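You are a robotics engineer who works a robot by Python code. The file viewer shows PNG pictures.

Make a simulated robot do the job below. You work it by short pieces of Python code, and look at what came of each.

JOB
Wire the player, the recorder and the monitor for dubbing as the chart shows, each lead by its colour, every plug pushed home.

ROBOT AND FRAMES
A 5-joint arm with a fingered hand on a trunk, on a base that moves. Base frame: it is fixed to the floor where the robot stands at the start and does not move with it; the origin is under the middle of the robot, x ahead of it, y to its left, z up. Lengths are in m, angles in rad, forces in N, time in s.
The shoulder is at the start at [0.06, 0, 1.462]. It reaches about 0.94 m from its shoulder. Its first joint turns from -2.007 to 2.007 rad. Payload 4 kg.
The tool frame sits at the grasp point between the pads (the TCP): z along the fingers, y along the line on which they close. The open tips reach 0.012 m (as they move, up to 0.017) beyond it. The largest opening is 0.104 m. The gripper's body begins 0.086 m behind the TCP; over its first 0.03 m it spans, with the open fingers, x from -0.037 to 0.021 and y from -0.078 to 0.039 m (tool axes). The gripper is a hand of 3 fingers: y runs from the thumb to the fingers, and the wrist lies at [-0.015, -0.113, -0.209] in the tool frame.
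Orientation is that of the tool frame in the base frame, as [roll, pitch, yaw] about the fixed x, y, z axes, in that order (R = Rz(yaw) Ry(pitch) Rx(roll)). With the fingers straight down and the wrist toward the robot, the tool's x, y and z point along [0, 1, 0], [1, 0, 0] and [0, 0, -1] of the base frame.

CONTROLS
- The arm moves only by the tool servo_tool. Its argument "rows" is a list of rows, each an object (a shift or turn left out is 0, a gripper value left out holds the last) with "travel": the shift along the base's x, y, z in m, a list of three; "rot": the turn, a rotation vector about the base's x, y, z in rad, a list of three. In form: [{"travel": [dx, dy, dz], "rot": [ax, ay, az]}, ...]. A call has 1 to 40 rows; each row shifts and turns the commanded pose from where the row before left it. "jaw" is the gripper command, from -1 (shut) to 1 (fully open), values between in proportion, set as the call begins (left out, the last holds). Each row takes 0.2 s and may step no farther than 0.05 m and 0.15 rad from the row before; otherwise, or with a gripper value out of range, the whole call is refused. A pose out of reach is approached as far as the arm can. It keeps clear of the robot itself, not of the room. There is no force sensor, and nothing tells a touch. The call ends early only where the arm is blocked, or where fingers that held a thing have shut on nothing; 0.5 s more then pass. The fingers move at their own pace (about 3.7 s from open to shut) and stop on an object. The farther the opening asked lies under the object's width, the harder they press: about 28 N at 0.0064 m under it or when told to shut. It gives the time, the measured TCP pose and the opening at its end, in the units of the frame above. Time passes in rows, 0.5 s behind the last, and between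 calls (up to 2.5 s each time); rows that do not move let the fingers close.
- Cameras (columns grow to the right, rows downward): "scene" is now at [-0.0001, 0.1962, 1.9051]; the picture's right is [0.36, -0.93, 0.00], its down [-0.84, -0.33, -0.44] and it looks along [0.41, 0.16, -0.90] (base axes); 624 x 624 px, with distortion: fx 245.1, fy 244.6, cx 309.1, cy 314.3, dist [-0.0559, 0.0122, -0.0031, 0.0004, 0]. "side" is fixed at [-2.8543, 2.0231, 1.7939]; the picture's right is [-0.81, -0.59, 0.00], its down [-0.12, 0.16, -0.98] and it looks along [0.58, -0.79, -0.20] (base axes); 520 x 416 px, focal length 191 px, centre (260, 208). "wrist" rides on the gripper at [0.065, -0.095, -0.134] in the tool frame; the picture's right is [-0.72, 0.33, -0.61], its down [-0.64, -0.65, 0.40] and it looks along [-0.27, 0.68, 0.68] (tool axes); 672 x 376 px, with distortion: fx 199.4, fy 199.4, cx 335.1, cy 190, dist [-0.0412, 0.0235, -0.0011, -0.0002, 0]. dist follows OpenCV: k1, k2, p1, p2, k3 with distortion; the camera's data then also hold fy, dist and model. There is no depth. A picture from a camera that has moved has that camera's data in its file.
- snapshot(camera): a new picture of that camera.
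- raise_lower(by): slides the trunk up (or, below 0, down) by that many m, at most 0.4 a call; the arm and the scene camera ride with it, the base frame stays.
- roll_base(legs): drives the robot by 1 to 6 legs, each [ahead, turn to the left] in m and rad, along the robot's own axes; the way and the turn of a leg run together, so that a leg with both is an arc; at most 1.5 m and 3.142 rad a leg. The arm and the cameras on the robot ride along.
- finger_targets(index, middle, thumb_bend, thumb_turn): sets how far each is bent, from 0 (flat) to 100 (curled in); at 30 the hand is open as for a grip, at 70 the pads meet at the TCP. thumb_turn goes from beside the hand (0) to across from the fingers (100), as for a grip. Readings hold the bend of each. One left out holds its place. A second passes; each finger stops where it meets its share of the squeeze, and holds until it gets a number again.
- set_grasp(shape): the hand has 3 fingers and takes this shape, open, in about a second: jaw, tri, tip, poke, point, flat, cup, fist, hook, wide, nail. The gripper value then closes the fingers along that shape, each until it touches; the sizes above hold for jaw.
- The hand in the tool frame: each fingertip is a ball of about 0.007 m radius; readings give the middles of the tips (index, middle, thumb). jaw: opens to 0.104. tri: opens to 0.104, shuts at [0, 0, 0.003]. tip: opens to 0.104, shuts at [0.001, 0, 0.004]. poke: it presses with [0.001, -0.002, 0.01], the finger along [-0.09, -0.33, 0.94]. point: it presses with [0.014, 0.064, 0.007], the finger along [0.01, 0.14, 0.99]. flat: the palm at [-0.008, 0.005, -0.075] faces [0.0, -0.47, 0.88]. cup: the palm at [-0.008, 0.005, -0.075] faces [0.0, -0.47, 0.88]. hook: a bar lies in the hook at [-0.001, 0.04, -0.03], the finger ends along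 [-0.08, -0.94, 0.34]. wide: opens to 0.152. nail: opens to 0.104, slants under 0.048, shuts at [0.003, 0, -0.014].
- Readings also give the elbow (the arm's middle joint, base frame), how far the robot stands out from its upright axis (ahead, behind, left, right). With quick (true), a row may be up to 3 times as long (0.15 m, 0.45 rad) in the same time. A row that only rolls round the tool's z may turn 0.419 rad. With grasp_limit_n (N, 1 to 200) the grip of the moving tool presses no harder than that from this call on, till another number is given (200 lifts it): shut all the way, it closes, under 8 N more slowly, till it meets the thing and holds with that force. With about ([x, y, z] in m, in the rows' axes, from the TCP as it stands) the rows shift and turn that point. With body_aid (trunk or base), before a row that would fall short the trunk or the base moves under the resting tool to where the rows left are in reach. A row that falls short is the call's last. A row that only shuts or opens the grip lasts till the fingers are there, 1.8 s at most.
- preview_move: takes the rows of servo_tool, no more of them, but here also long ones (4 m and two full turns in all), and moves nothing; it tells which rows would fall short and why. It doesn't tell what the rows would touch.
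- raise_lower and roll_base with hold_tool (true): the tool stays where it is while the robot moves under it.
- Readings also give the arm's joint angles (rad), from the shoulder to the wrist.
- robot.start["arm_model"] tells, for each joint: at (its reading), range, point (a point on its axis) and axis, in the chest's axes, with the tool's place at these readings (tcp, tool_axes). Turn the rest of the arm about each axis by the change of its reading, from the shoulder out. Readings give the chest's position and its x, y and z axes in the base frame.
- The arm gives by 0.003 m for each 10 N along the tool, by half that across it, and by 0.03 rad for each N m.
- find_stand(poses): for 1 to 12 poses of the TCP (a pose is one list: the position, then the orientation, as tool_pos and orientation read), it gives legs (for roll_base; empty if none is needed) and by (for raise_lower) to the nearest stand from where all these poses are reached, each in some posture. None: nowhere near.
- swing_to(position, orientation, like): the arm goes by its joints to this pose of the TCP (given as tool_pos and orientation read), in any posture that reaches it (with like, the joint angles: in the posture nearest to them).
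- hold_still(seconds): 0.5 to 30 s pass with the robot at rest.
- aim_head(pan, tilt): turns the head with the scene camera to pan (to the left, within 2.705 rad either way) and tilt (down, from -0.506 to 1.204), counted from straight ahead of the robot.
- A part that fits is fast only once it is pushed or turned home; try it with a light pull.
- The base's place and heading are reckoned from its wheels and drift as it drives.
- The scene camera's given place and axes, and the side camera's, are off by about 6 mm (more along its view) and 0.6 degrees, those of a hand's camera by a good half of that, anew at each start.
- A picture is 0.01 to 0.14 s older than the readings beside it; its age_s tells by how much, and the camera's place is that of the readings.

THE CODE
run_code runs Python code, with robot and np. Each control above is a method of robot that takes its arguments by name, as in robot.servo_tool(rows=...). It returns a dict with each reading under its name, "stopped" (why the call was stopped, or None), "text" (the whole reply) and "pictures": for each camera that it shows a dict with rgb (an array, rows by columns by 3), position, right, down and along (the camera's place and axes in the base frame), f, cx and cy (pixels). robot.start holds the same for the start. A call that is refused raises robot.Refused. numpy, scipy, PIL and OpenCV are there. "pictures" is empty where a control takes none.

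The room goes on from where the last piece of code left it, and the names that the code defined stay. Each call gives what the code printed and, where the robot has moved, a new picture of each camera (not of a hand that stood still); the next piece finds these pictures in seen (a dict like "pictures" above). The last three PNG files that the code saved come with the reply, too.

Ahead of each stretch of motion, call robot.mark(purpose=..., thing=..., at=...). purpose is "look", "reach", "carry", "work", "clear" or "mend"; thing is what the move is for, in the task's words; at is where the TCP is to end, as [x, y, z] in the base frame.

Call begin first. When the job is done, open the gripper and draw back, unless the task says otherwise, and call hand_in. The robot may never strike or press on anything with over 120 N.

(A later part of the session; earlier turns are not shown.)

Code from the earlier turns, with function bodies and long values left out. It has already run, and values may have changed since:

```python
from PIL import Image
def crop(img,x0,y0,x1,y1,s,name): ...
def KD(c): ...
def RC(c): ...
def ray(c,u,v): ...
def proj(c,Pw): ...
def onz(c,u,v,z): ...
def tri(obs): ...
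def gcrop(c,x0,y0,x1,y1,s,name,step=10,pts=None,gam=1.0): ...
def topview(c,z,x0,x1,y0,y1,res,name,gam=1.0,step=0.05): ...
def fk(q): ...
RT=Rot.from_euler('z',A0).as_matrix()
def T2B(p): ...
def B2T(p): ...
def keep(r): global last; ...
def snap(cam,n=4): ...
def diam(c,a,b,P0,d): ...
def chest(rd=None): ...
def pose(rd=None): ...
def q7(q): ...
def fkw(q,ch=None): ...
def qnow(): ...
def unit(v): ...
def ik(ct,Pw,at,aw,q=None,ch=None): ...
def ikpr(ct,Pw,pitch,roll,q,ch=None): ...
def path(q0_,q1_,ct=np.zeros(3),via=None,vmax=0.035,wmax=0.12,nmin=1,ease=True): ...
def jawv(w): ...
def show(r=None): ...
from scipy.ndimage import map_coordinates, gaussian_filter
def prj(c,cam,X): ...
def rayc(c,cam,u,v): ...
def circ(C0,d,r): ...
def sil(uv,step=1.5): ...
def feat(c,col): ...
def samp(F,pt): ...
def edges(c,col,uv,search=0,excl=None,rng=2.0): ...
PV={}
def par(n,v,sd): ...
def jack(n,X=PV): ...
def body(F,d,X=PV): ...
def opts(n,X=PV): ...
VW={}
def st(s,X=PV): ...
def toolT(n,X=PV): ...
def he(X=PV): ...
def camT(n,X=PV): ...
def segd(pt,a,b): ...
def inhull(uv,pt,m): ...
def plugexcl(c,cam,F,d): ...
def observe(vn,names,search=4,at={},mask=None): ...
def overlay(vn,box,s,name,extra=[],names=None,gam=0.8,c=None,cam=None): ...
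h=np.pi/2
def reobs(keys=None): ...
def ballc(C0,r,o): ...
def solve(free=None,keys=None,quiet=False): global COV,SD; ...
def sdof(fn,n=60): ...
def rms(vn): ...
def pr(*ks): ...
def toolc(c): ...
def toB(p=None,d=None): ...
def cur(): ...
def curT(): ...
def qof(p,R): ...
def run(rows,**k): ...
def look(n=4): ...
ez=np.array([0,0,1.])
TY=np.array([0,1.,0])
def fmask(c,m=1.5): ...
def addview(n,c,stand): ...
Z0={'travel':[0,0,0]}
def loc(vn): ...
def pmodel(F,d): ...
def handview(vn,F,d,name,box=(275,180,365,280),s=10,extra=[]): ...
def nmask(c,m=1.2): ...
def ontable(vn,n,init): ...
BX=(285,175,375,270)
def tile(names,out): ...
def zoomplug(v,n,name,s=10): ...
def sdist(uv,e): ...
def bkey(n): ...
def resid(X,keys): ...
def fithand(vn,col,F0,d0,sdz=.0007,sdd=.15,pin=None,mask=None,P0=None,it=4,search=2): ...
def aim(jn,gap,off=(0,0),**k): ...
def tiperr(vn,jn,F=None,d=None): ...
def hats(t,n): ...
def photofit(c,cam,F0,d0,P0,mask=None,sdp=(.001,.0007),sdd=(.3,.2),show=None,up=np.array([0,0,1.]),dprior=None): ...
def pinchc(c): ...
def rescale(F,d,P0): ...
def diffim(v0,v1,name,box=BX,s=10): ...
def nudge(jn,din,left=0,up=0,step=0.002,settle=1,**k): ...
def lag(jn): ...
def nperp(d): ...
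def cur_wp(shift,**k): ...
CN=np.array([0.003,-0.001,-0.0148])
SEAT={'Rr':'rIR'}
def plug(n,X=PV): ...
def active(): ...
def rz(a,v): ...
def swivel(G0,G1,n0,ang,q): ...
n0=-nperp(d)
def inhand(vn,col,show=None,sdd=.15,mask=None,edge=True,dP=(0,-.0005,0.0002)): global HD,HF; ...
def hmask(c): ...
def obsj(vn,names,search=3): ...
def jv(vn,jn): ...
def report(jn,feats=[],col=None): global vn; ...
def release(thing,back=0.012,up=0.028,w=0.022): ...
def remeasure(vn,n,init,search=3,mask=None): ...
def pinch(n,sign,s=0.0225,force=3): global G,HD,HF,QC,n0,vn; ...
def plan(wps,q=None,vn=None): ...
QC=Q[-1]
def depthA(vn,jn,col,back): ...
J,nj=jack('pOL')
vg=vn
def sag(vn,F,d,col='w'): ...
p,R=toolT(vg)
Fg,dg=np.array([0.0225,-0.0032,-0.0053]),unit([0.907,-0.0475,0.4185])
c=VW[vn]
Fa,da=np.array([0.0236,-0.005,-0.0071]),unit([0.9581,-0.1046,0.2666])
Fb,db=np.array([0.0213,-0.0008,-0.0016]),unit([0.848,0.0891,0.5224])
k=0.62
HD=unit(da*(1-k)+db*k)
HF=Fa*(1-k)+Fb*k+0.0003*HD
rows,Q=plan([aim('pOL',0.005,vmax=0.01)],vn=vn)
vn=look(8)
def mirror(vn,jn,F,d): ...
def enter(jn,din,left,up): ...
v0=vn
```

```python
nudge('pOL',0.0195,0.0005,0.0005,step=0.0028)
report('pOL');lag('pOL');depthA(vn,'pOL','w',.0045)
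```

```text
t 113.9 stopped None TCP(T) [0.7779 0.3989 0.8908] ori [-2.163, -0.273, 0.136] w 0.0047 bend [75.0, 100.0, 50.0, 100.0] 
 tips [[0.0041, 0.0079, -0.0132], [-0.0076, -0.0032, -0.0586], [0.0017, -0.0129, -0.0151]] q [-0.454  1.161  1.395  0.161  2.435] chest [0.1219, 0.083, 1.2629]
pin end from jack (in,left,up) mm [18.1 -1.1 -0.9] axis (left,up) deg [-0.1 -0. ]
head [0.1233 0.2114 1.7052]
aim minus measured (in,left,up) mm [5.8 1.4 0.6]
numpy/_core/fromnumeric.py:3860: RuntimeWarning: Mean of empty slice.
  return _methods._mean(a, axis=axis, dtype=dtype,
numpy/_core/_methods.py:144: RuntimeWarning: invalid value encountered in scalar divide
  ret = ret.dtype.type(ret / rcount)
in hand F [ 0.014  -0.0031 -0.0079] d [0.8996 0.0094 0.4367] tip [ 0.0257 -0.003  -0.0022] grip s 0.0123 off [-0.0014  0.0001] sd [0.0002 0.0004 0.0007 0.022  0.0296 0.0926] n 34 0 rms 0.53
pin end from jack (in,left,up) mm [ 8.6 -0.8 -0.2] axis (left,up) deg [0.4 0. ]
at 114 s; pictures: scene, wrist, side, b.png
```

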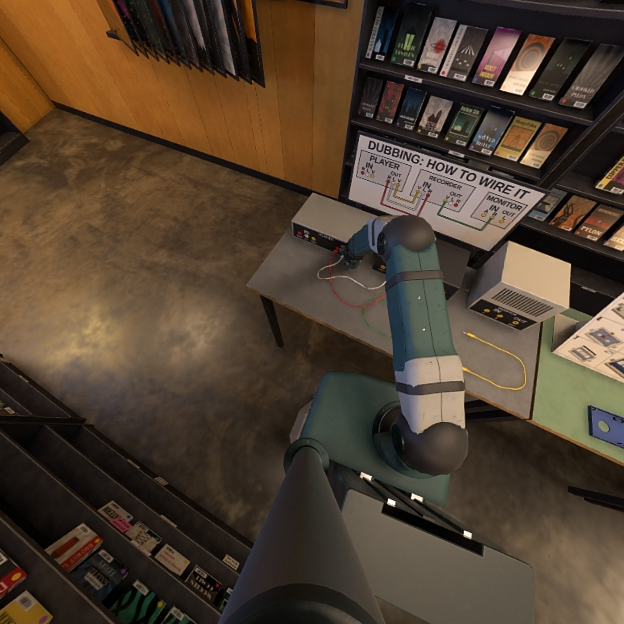

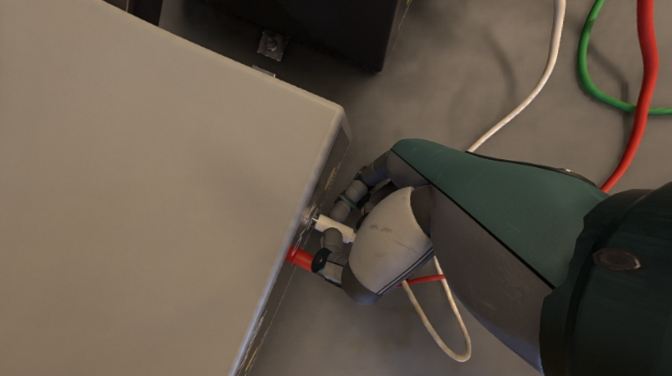

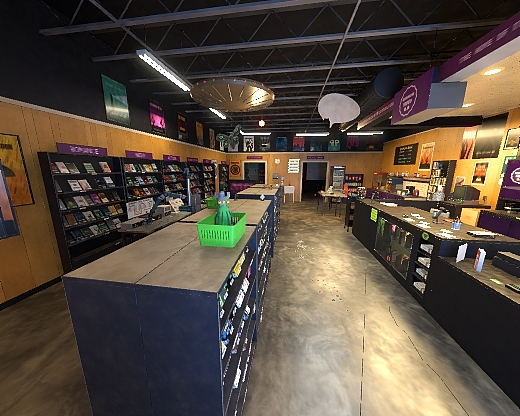

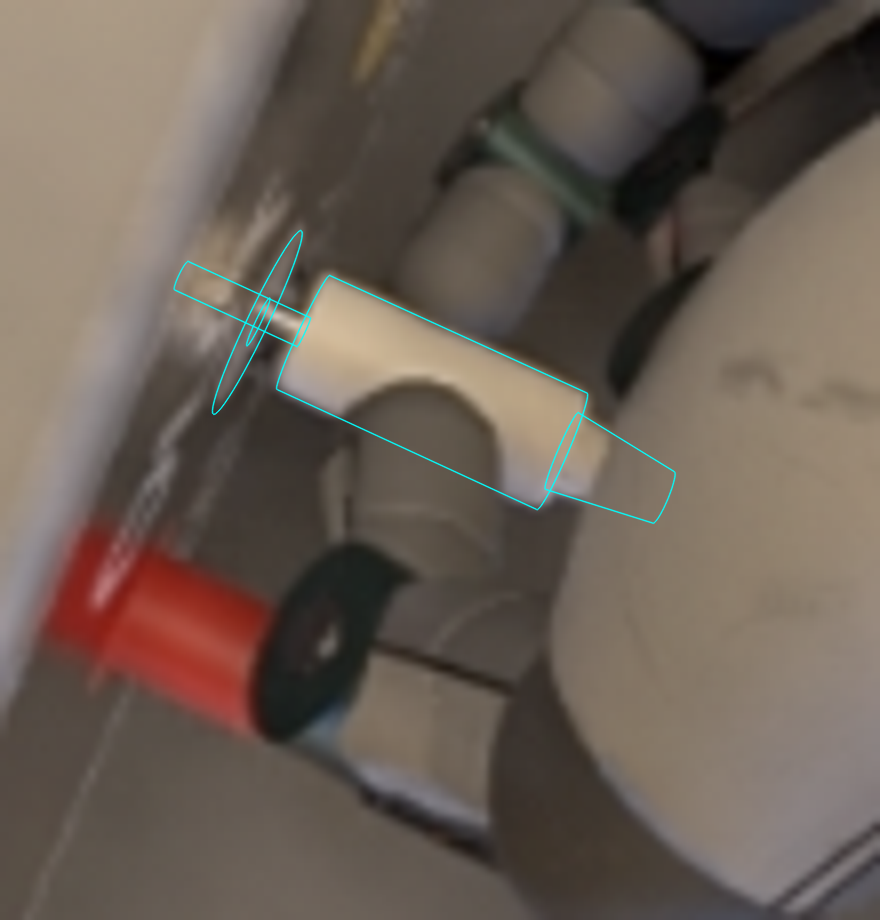

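```python
HF=np.array([0.014,-0.0031,-0.0079])
run([Z0],jaw=-1,grasp_limit_n=26)
nudge('pOL',0.007,0.0005,0.0003,step=0.002)
report('pOL');lag('pOL');depthA(vn,'pOL','w',.001)
gcrop(VW[vn],270,180,380,280,8,'c.png',step=50,gam=.7)
```

```text
t 114.5 stopped None TCP(T) [0.7783 0.399  0.891 ] ori [-2.162, -0.275, 0.135] w 0.0045 bend [75.0, 100.0, 50.0, 100.0] 
 tips [[0.0041, 0.0079, -0.0132], [-0.0076, -0.0032, -0.0586], [0.0018, -0.0121, -0.0149]] q [-0.452  1.161  1.393  0.161  2.435] chest [0.1217, 0.0832, 1.2629]
t 115.9 stopped None TCP(T) [0.7854 0.3995 0.8914] ori [-2.165, -0.274, 0.137] w 0.0047 bend [75.0, 100.0, 50.0, 100.0] 
 tips [[0.0033, 0.0079, -0.0128], [-0.0076, -0.0032, -0.0586], [0.0007, -0.0121, -0.0168]] q [-0.449  1.171  1.367  0.178  2.431] chest [0.1214, 0.0827, 1.2629]
pin end from jack (in,left,up) mm [15.3  0.1  0.7] axis (left,up) deg [-0.2 -0.1]
head [0.1226 0.2112 1.7052]
aim minus measured (in,left,up) mm [ 6.2  0.5 -0.2]
in hand F [ 0.0071 -0.003  -0.0112] d [0.9024 0.0075 0.4308] tip [ 0.0188 -0.0029 -0.0056] grip s 0.0057 off [-0.0015  0.0003] sd [0.0117 0.0006 0.0008 0.0268 0.0297 0.1225] n 19 0 rms 0.42
pin end from jack (in,left,up) mm [ 7.6 -0.   0.6] axis (left,up) deg [0.  0.3]
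at 116 s; pictures: scene, wrist, side, b.png, c.png
```

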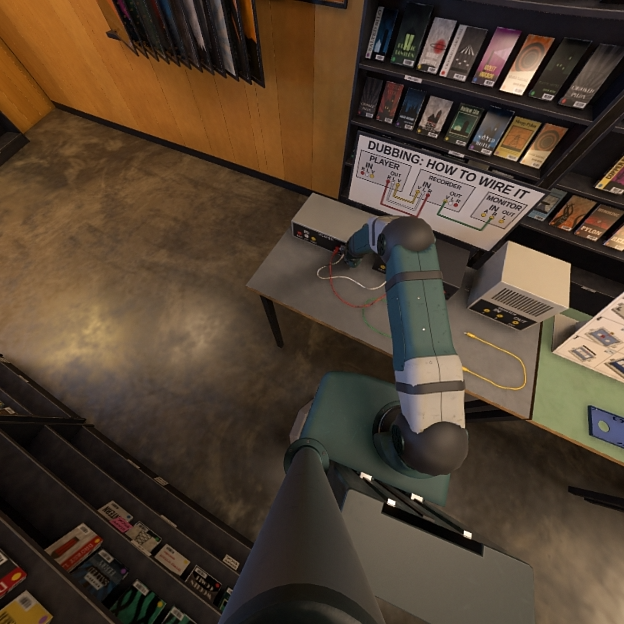

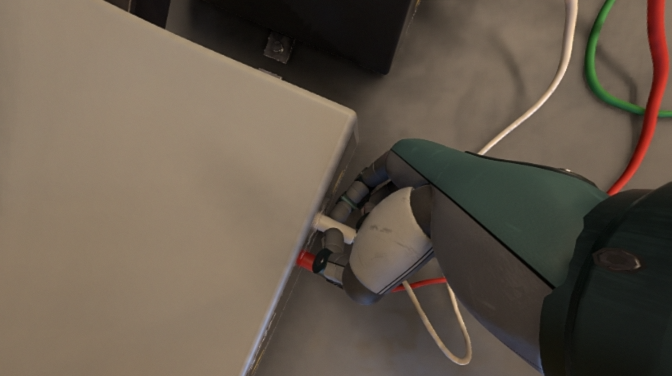

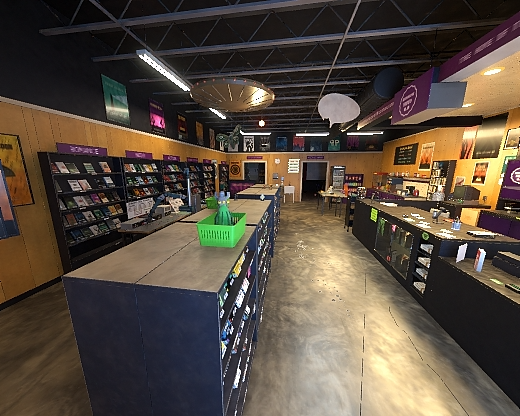

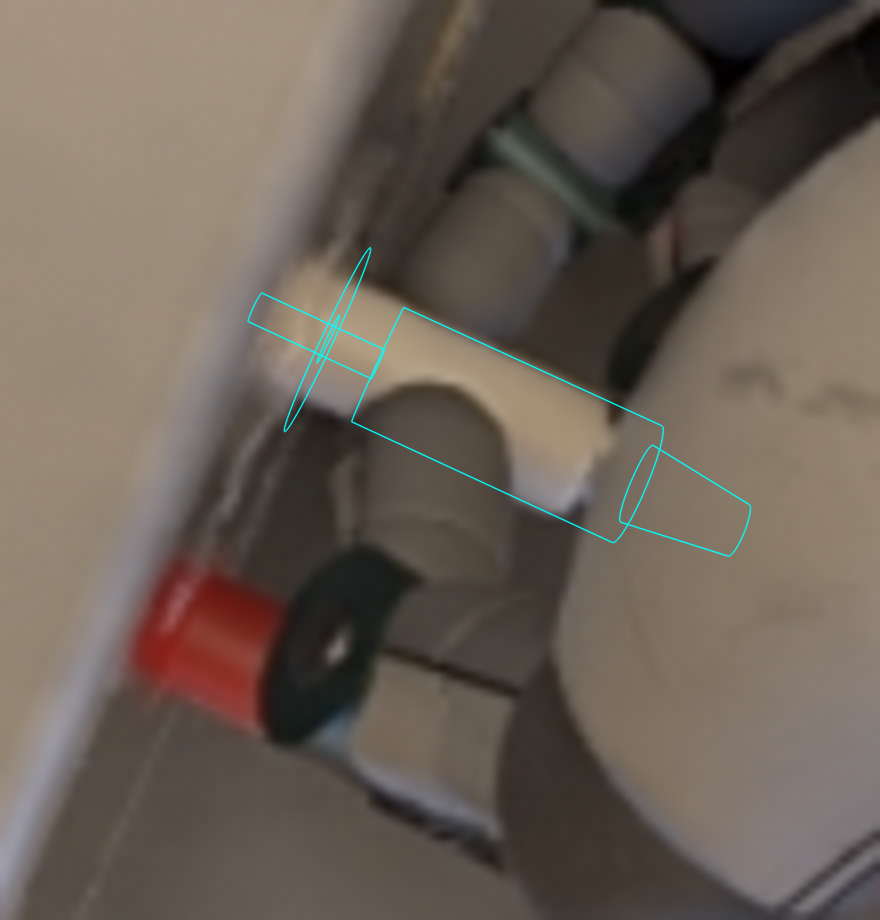

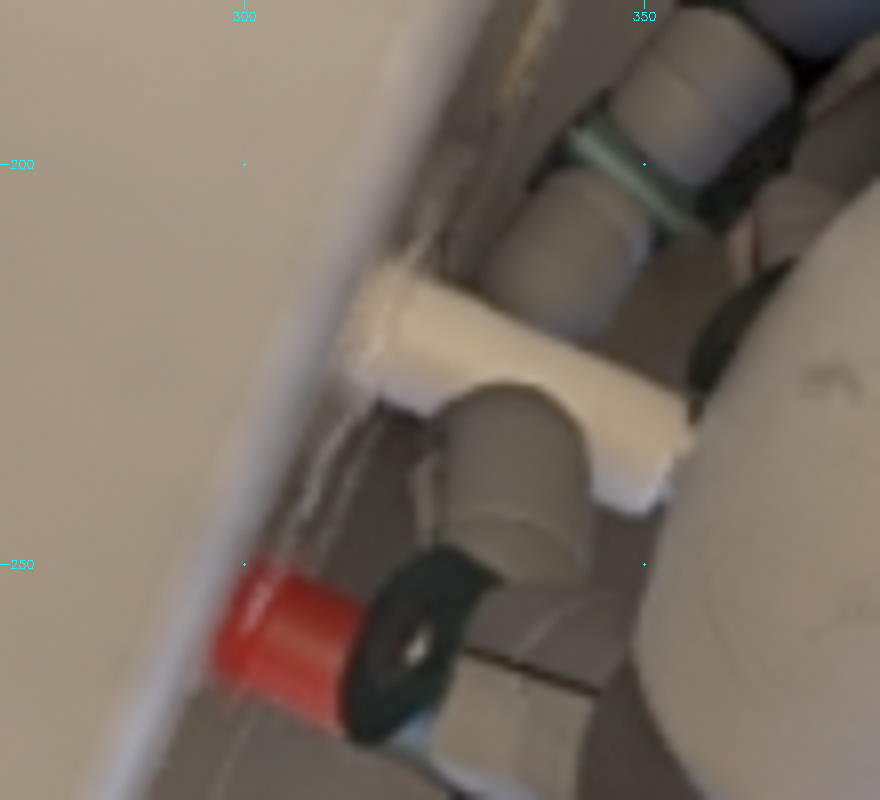

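```python
nudge('pOL',-0.0115,0,0,step=0.004)
report('pOL');lag('pOL')
par('Wp',[0,0,0],[.005,.06,.06]);SEAT['Wp']='pOL'
overlay(vn,(270,180,380,280),8,'b.png',names=['Wp','Rp','pOL','pOV'])
```

```text
t 117.1 stopped None TCP(T) [0.7819 0.3988 0.8911] ori [-2.158, -0.272, 0.133] w 0.0038 bend [75.0, 100.0, 50.0, 100.0] 
 tips [[0.0033, 0.0079, -0.0128], [-0.0076, -0.0032, -0.0586], [0.0023, -0.0123, -0.0155]] q [-0.457  1.155  1.395  0.161  2.438] chest [0.1241, 0.0834, 1.2619]
pin end from jack (in,left,up) mm [11.9 -0.1  1.7] axis (left,up) deg [-0.2  0. ]
head [0.1277 0.2108 1.7053]
aim minus measured (in,left,up) mm [-2.3  0.9 -1.1]
at 117 s; pictures: scene, wrist, side, b.png
```

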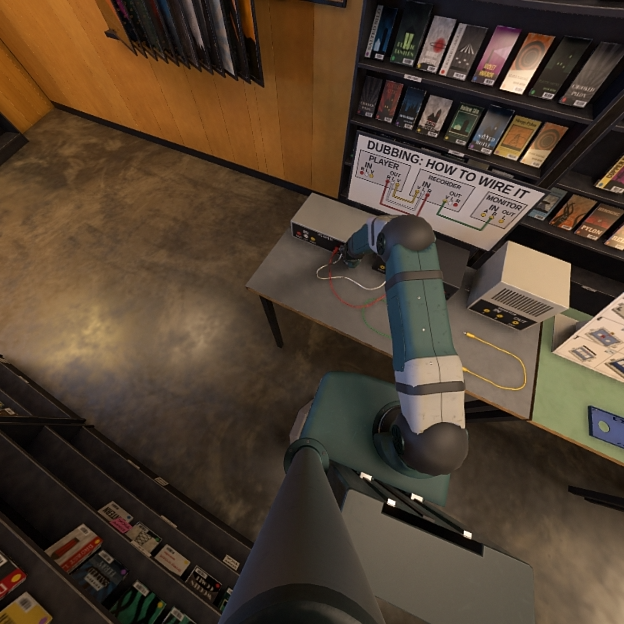

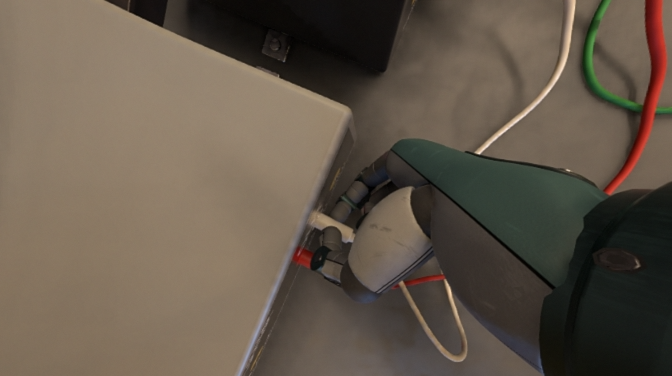

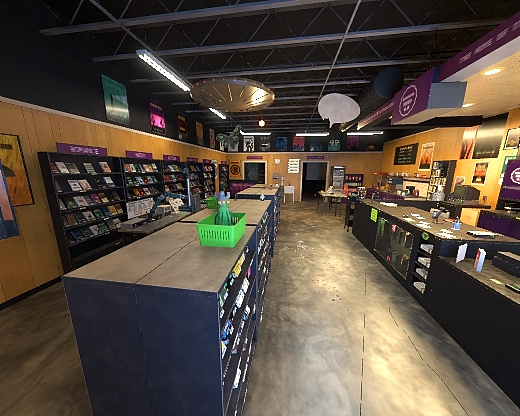

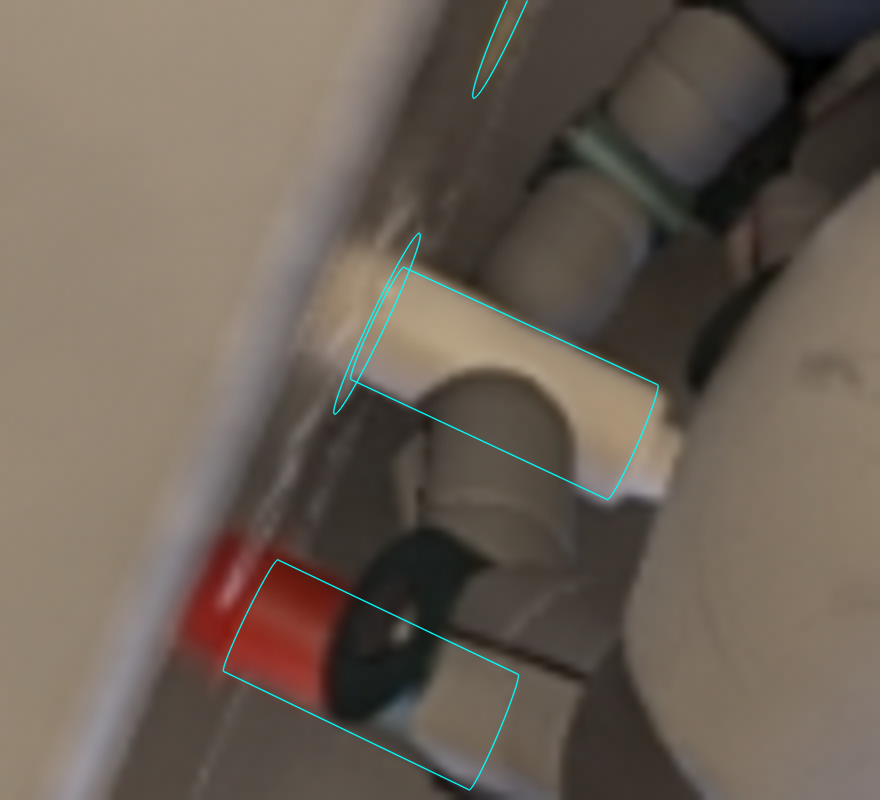

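```python
release('white plug in player OUT LEFT',back=0.008,up=0.032)
remeasure('1','Yn',[0.551,-0.173,h]);
F,d=plug('Yn');G=F-0.0225*d
robot.mark(purpose='reach',thing='yellow lead, near plug',at=toB(G).tolist())
rows,Q=plan([dict(ct=CN,P=G+[0.0,0.012,0.045],at=TY,aw=nperp(d),via=[[0.72,0.33,1.02],[0.58,-0.12,1.02]],seed=[.6,.9,2.3,-.9,-.8],wmax=.149,vmax=.045)]);print(len(rows),Q[-1],RT.T@fkw(Q[-1])[1])
run(rows+[Z0,Z0])
vn=look()
overlay(vn,(100,0,560,376),2.7,'c.png',names=['Yn','Yf','mA','mB','mL','rOV','rOL','rOR','Rr','Wr'])
gcrop(VW[vn]['S'],290,210,490,380,5,'b.png',step=20,gam=.8)
```

```text
t 119.1 stopped None TCP(T) [0.759  0.3759 0.9083] ori [-2.164, -0.278, 0.135] w 0.0232 bend [72.0, 93.0, 50.0, 100.0] 
 tips [[0.0014, 0.0179, -0.0135], [-0.0072, -0.0036, -0.047], [0.0029, -0.0189, -0.0153]] q [-0.442  1.058  1.564  0.089  2.424] chest [0.1238, 0.0832, 1.2626]
Yn [ 0.5502 -0.1743  1.5677] [0.0008 0.0012 0.0547]
23 [ 0.6472  0.8796  2.4166 -0.929  -0.6911] [[ 0.0028  1.     -0.0014]
 [ 0.8952 -0.0031 -0.4457]
 [-0.4457 -0.     -0.8952]]
t 124.8 stopped None TCP(T) [ 0.5496 -0.1949  0.9   ] ori [3.138, 0.465, 2.046] w 0.0232 bend [72.0, 93.0, 50.0, 100.0] 
 tips [[0.0014, 0.0179, -0.0135], [-0.0072, -0.0036, -0.047], [0.0029, -0.0189, -0.0153]] q [ 0.649  0.878  2.419 -0.932 -0.691] chest [0.124, 0.0831, 1.2626]
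at 125 s; pictures: scene, wrist, side, c.png, b.png
```

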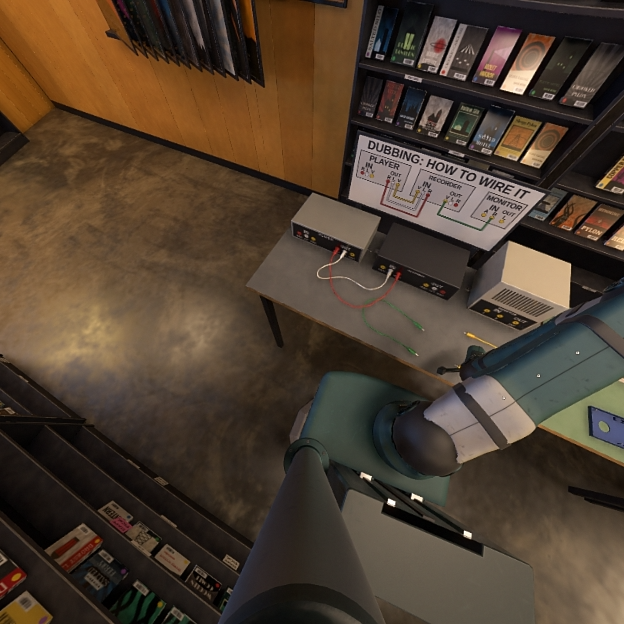

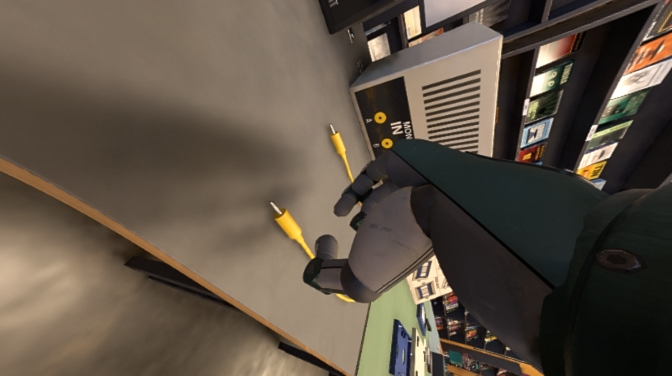

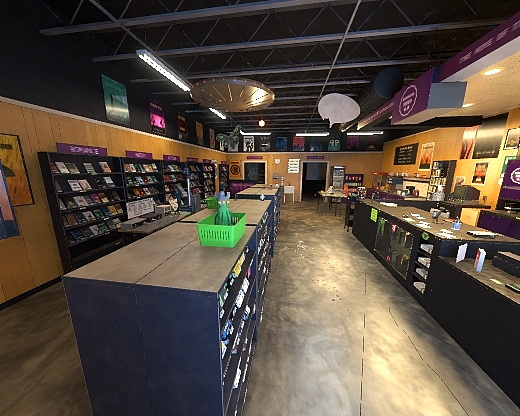

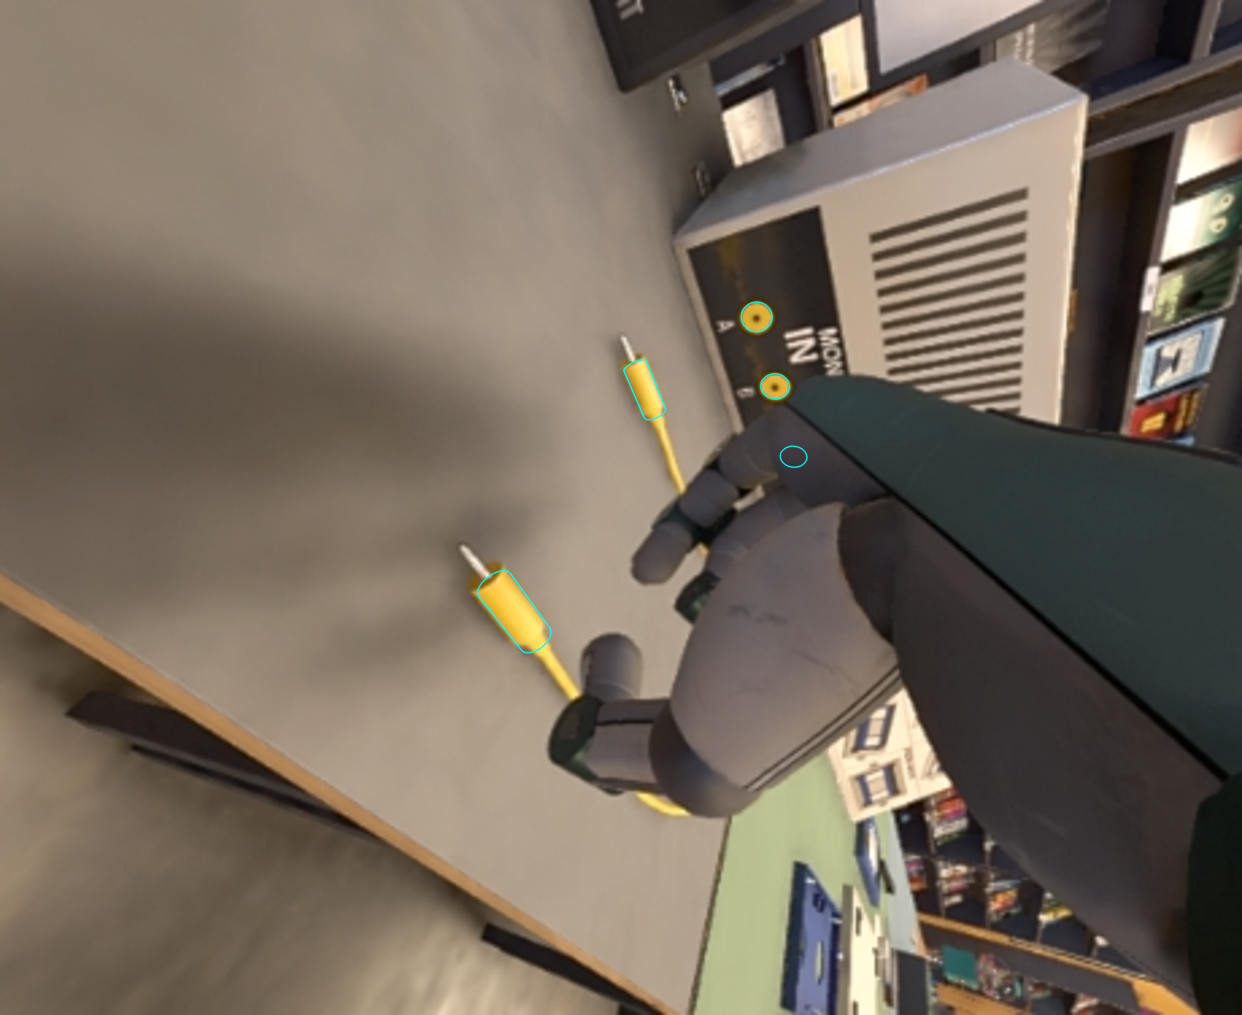

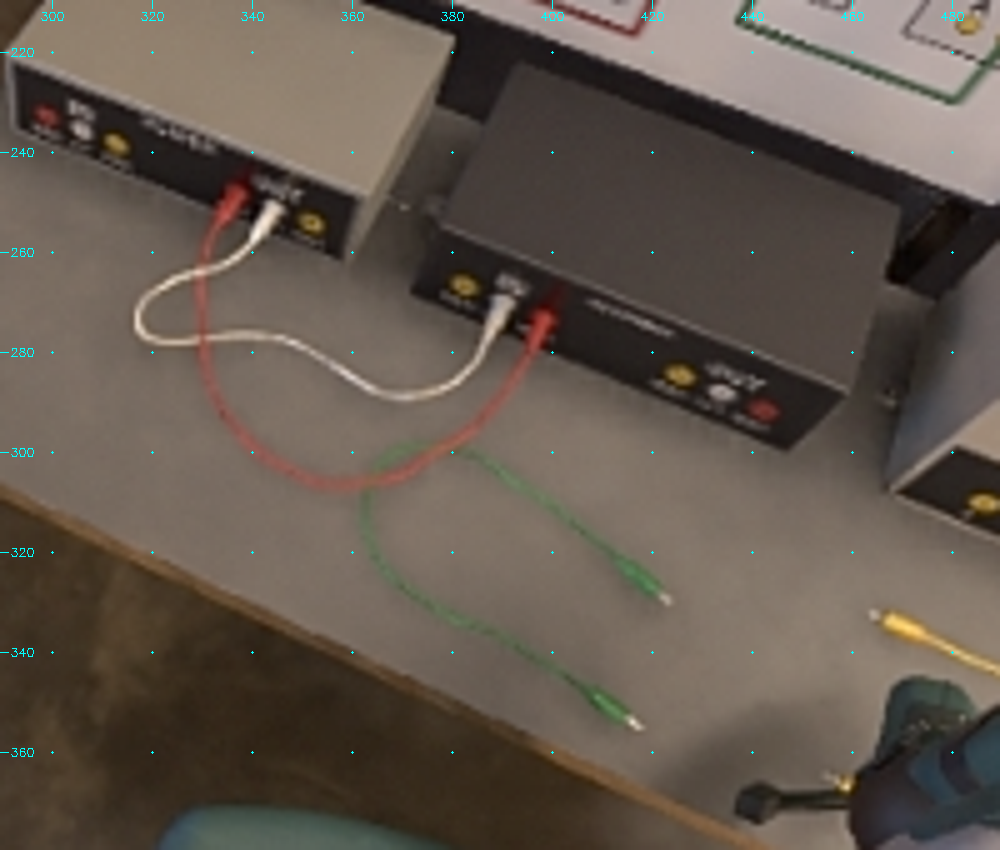

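```python
def feat(c,col):
    k='g_'+col
    if k not in c:
        f=c.get('fl',c['rgb']).astype(float);r,g,b=f[...,0],f[...,1],f[...,2]
        c[k]={'r':r-g,'g':g-r,'y':((r+g)/2-b)/(r+g+b+30)*400,'w':(r+g+b)/3,'R':r}[col]
    return c[k]
obsj(vn,['mA','mB'],2);loc(vn)
remeasure(vn,'Yn2',PV['Yn']+[0,.002,0]);remeasure(vn,'Yf2',PV['Yf']+[0,.002,0]);rms(vn);zoomplug(vn,'Yn2','b.png');vm=vn
pinch('Yn2',1,s=0.0225,force=3)
```

```text
mA:0.07(23) mB:0.05(11)
corr [ 0.0002  0.0006 -0.0001  0.      0.0002  0.0011]
Yn2 [ 0.5494 -0.1695  1.5851] [0.0004 0.0004 0.0235]
Yf2 [ 0.6889 -0.168   1.625 ] [0.0012 0.0006 0.0833]
mA:0.07(23) mB:0.05(11) Yn2:0.83(46) Yf2:0.81(30)
t 126.2 stopped None TCP(T) [ 0.5496 -0.1998  0.8572] ori [3.14, 0.5, 2.064] w 0.0238 bend [72.0, 93.0, 50.0, 100.0] 
 tips [[0.0014, 0.0179, -0.0135], [-0.0072, -0.0036, -0.047], [0.0016, -0.0198, -0.0152]] q [ 0.66   1.042  2.332 -1.028 -0.733] chest [0.1235, 0.083, 1.2628]
t 128.1 stopped None TCP(T) [ 0.5498 -0.1998  0.857 ] ori [3.139, 0.497, 2.066] w 0.01 bend [76.0, 96.0, 50.0, 100.0] 
 tips [[0.0036, 0.0073, -0.0147], [-0.0077, -0.0021, -0.051], [0.002, -0.0156, -0.0159]] q [ 0.66   1.042  2.332 -1.028 -0.733] chest [0.1237, 0.0829, 1.2626]
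pinch error [-0.0014  0.0005  0.0014]
in hand F [ 0.0234 -0.0075 -0.0282] d [ 0.8277 -0.0685 -0.557 ] tip [ 0.0342 -0.0084 -0.0354] grip s 0.0247 off [-0.0024  0.0002] sd [0.0013 0.0009 0.0007 0.034  0.0241 0.1455] n 40 0 rms 1.08
at 128 s; pictures: scene, wrist, side, b.png, a.png
```

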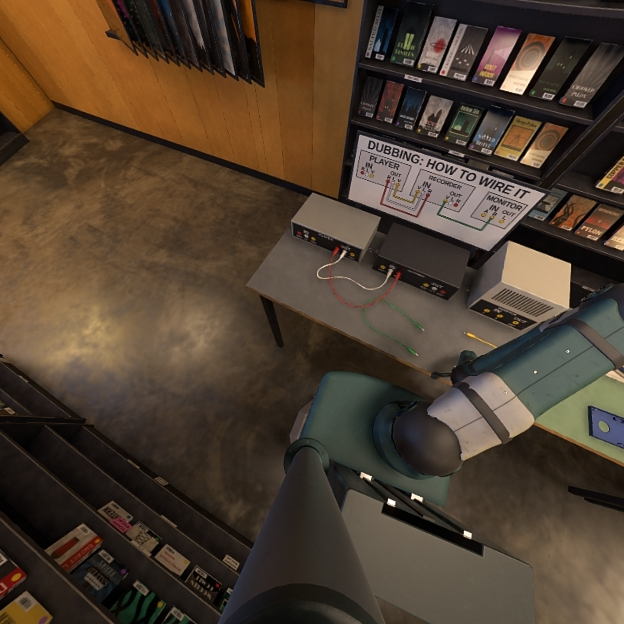

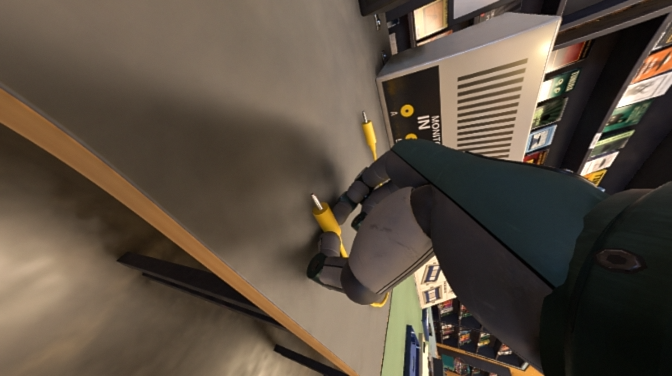

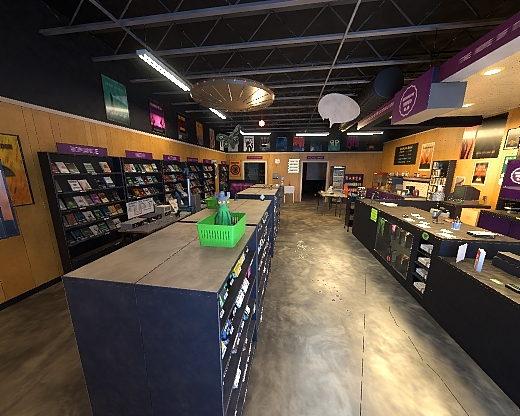

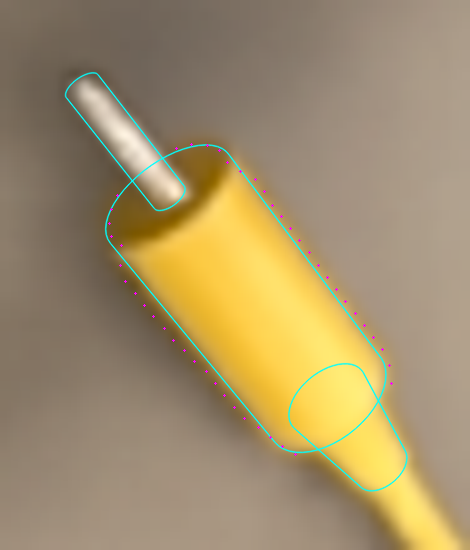

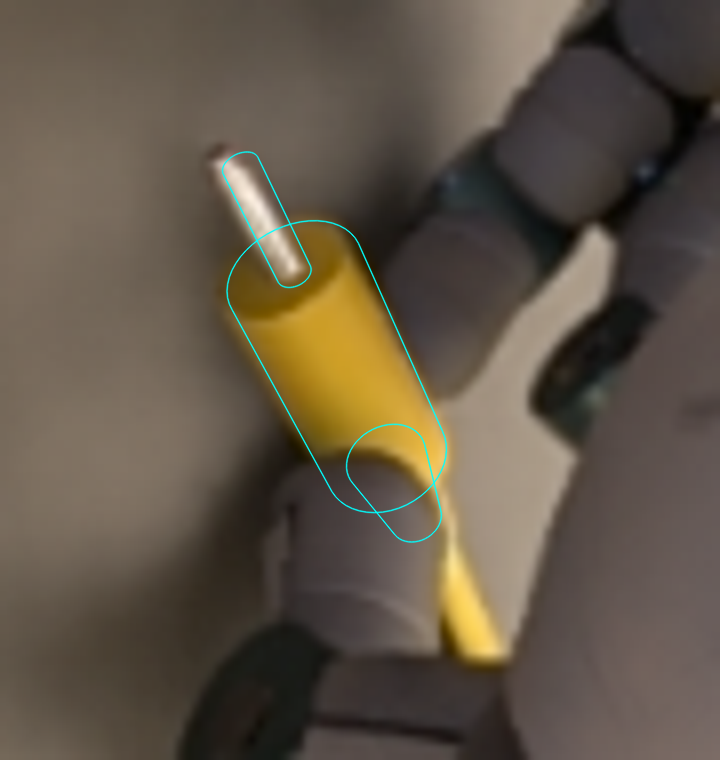

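```python
def feat(c,col):
    k='h_'+col
    if k not in c:
        f=c.get('fl',c['rgb']).astype(float);r,g,b=f[...,0],f[...,1],f[...,2]
        c[k]={'r':r-g,'g':g-r,'y':((r+g)/2-b),'w':(r+g+b)/3,'R':r}[col]
    return c[k]
HD=unit([.88,-.03,-.477]);HF=pinchc(VW[vn])+.023*HD;inhand(vn,'y',edge=False)
J,nj=jack('pOV')
robot.mark(purpose='carry',thing='yellow lead, plug for player OUT VIDEO',at=toB(J-0.022*nj).tolist())
G1=G+[0.03,0.02,0];ang=np.radians(-68)
rows,Q=swivel(G,G1,n0,ang,QC);print(len(rows),Q[-1],Q.max(0),RT.T@fkw(Q[-1])[1]);QC=Q[-1];n1=rz(ang,n0)
run(rows+[Z0])
vn=look();p,R=toolT(vn);print(p+R@CN-G1,R[:,1])
HD=unit([.93,.08,.35]);HF=pinchc(VW[vn])+0.022*HD
inhand(vn,'y',show='c.png');handview(vn,HF,HD,'b.png',BX,8);print('world',R@HD,p+R@HF)
```

```text
photo F [ 0.022  -0.0034 -0.0223] d [ 0.9134  0.0215 -0.4066] tip [ 0.0339 -0.0031 -0.0276] s 0.0208 off [0.0001 0.0003] blur [ 0.589   1.3099 -0.2335] sd [0.0001 0.0001 0.0001 0.0048 0.0042] rms 0.53
=> F [ 0.022  -0.0034 -0.0223] d [ 0.9134  0.0215 -0.4066] tip [ 0.0339 -0.0031 -0.0276]
13 [ 0.669   1.1342  2.2955 -1.1155  0.8052] [ 0.6771  1.1342  2.326  -0.7678  0.8052] [[ 0.7811  0.3879  0.4893]
 [ 0.3287 -0.9217  0.2059]
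 [ 0.5309 -0.     -0.8474]]
t 131.2 stopped None TCP(T) [ 0.5848 -0.169   0.8545] ori [-3.135, -0.561, 0.876] w 0.0097 bend [75.0, 97.0, 50.0, 100.0] 
 tips [[0.0037, 0.0076, -0.0143], [-0.0078, -0.0024, -0.0528], [0.002, -0.0156, -0.0159]] q [ 0.667  1.126  2.302 -1.108  0.81 ] chest [0.1236, 0.0829, 1.2627]
[0.0001 0.0014 0.0013] [ 0.389  -0.9212 -0.0067]
in hand F [ 0.0225 -0.008  -0.007 ] d [ 0.924  -0.1897  0.332 ] tip [ 0.0345 -0.0104 -0.0027] grip s 0.0211 off [-0.0002 -0.0002] sd [0.0002 0.0005 0.0006 0.0436 0.0619 0.0969] n 38 12 rms 0.41
photo F [ 0.0221 -0.0071 -0.0056] d [ 0.9117 -0.155   0.3806] tip [ 0.0339 -0.0091 -0.0007] s 0.0211 off [0.     0.0002] blur [ 0.5313  1.4428 -0.1238] sd [0.     0.0001 0.0001 0.0027 0.0047] rms 0.63
=> F [ 0.0222 -0.0074 -0.0061] d [ 0.9161 -0.1667  0.3645] tip [ 0.0341 -0.0095 -0.0014]
world [0.8291 0.5297 0.1788] [ 0.5966 -0.1566  0.8707]
at 131 s; pictures: scene, wrist, side, c.png, b.png
```

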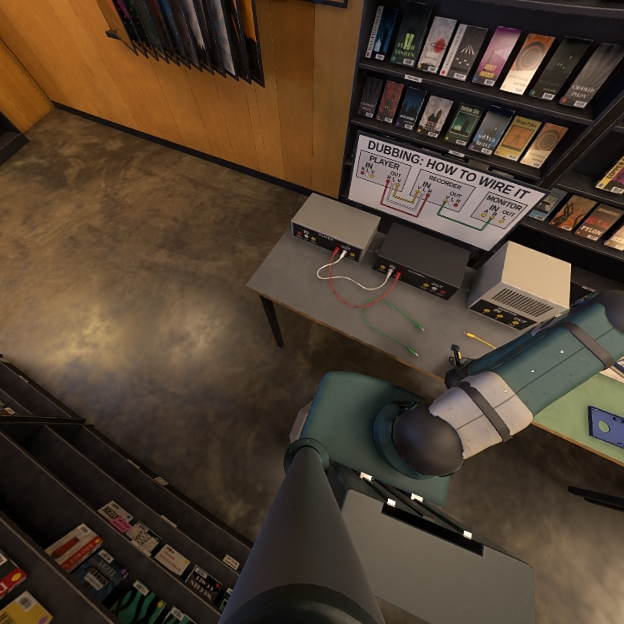

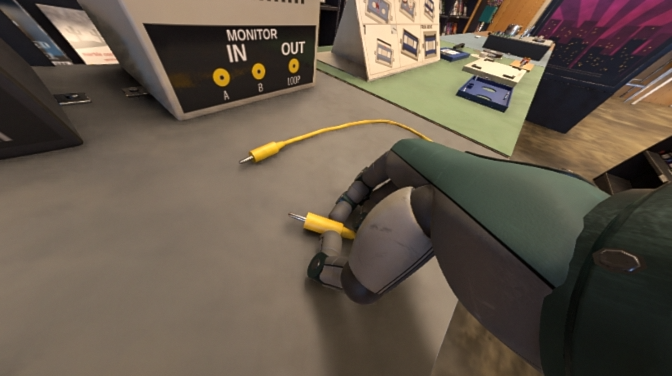

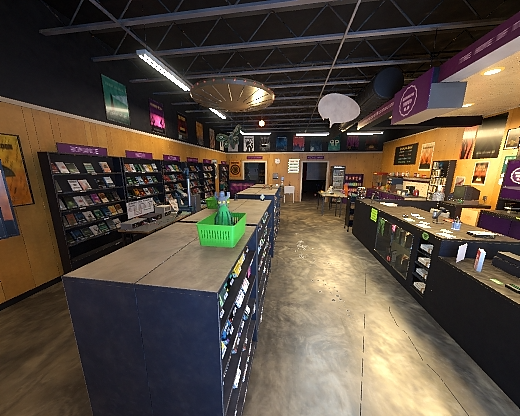

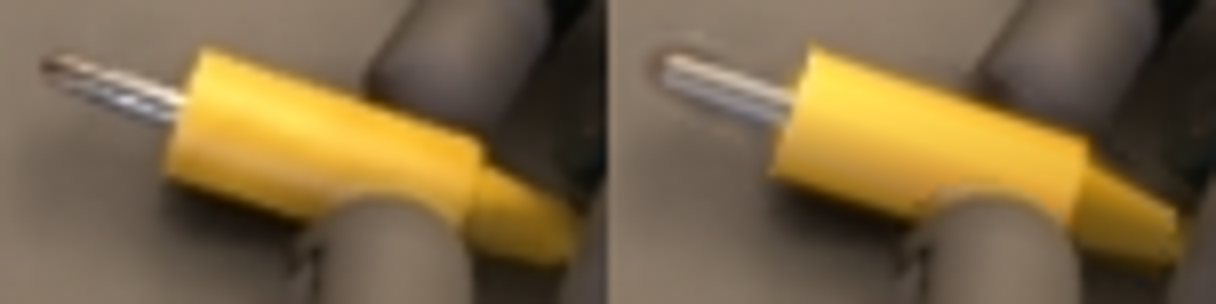

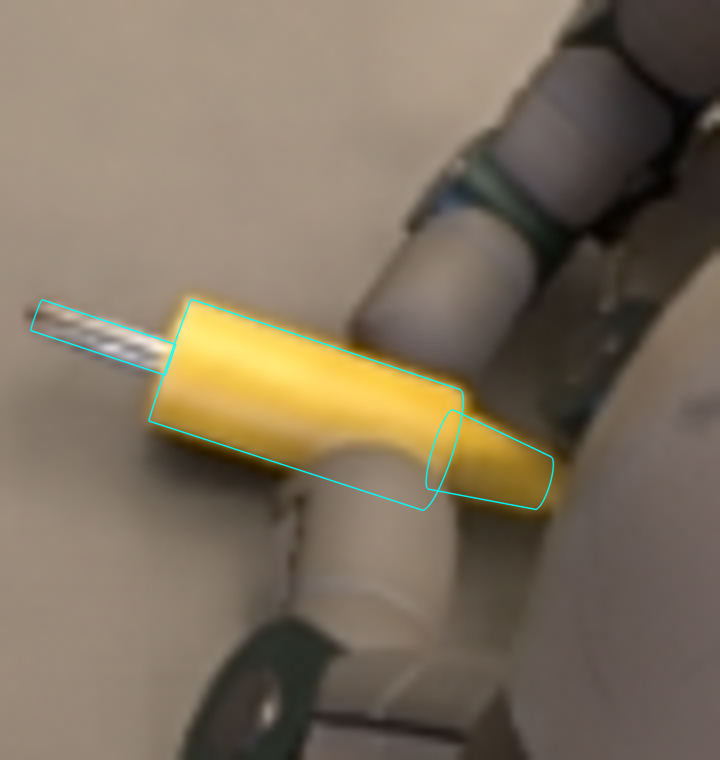

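```python
import inspect
print(vn,vm)
Image.fromarray(VW[vn]['rgb']).resize((1344,752),Image.BICUBIC).save('a.png')
Image.fromarray(VW[vn]['S']['rgb']).resize((1248,1248),Image.BICUBIC).save('b.png')
```

```text
55 53
at 131 s; pictures: a.png, b.png
```

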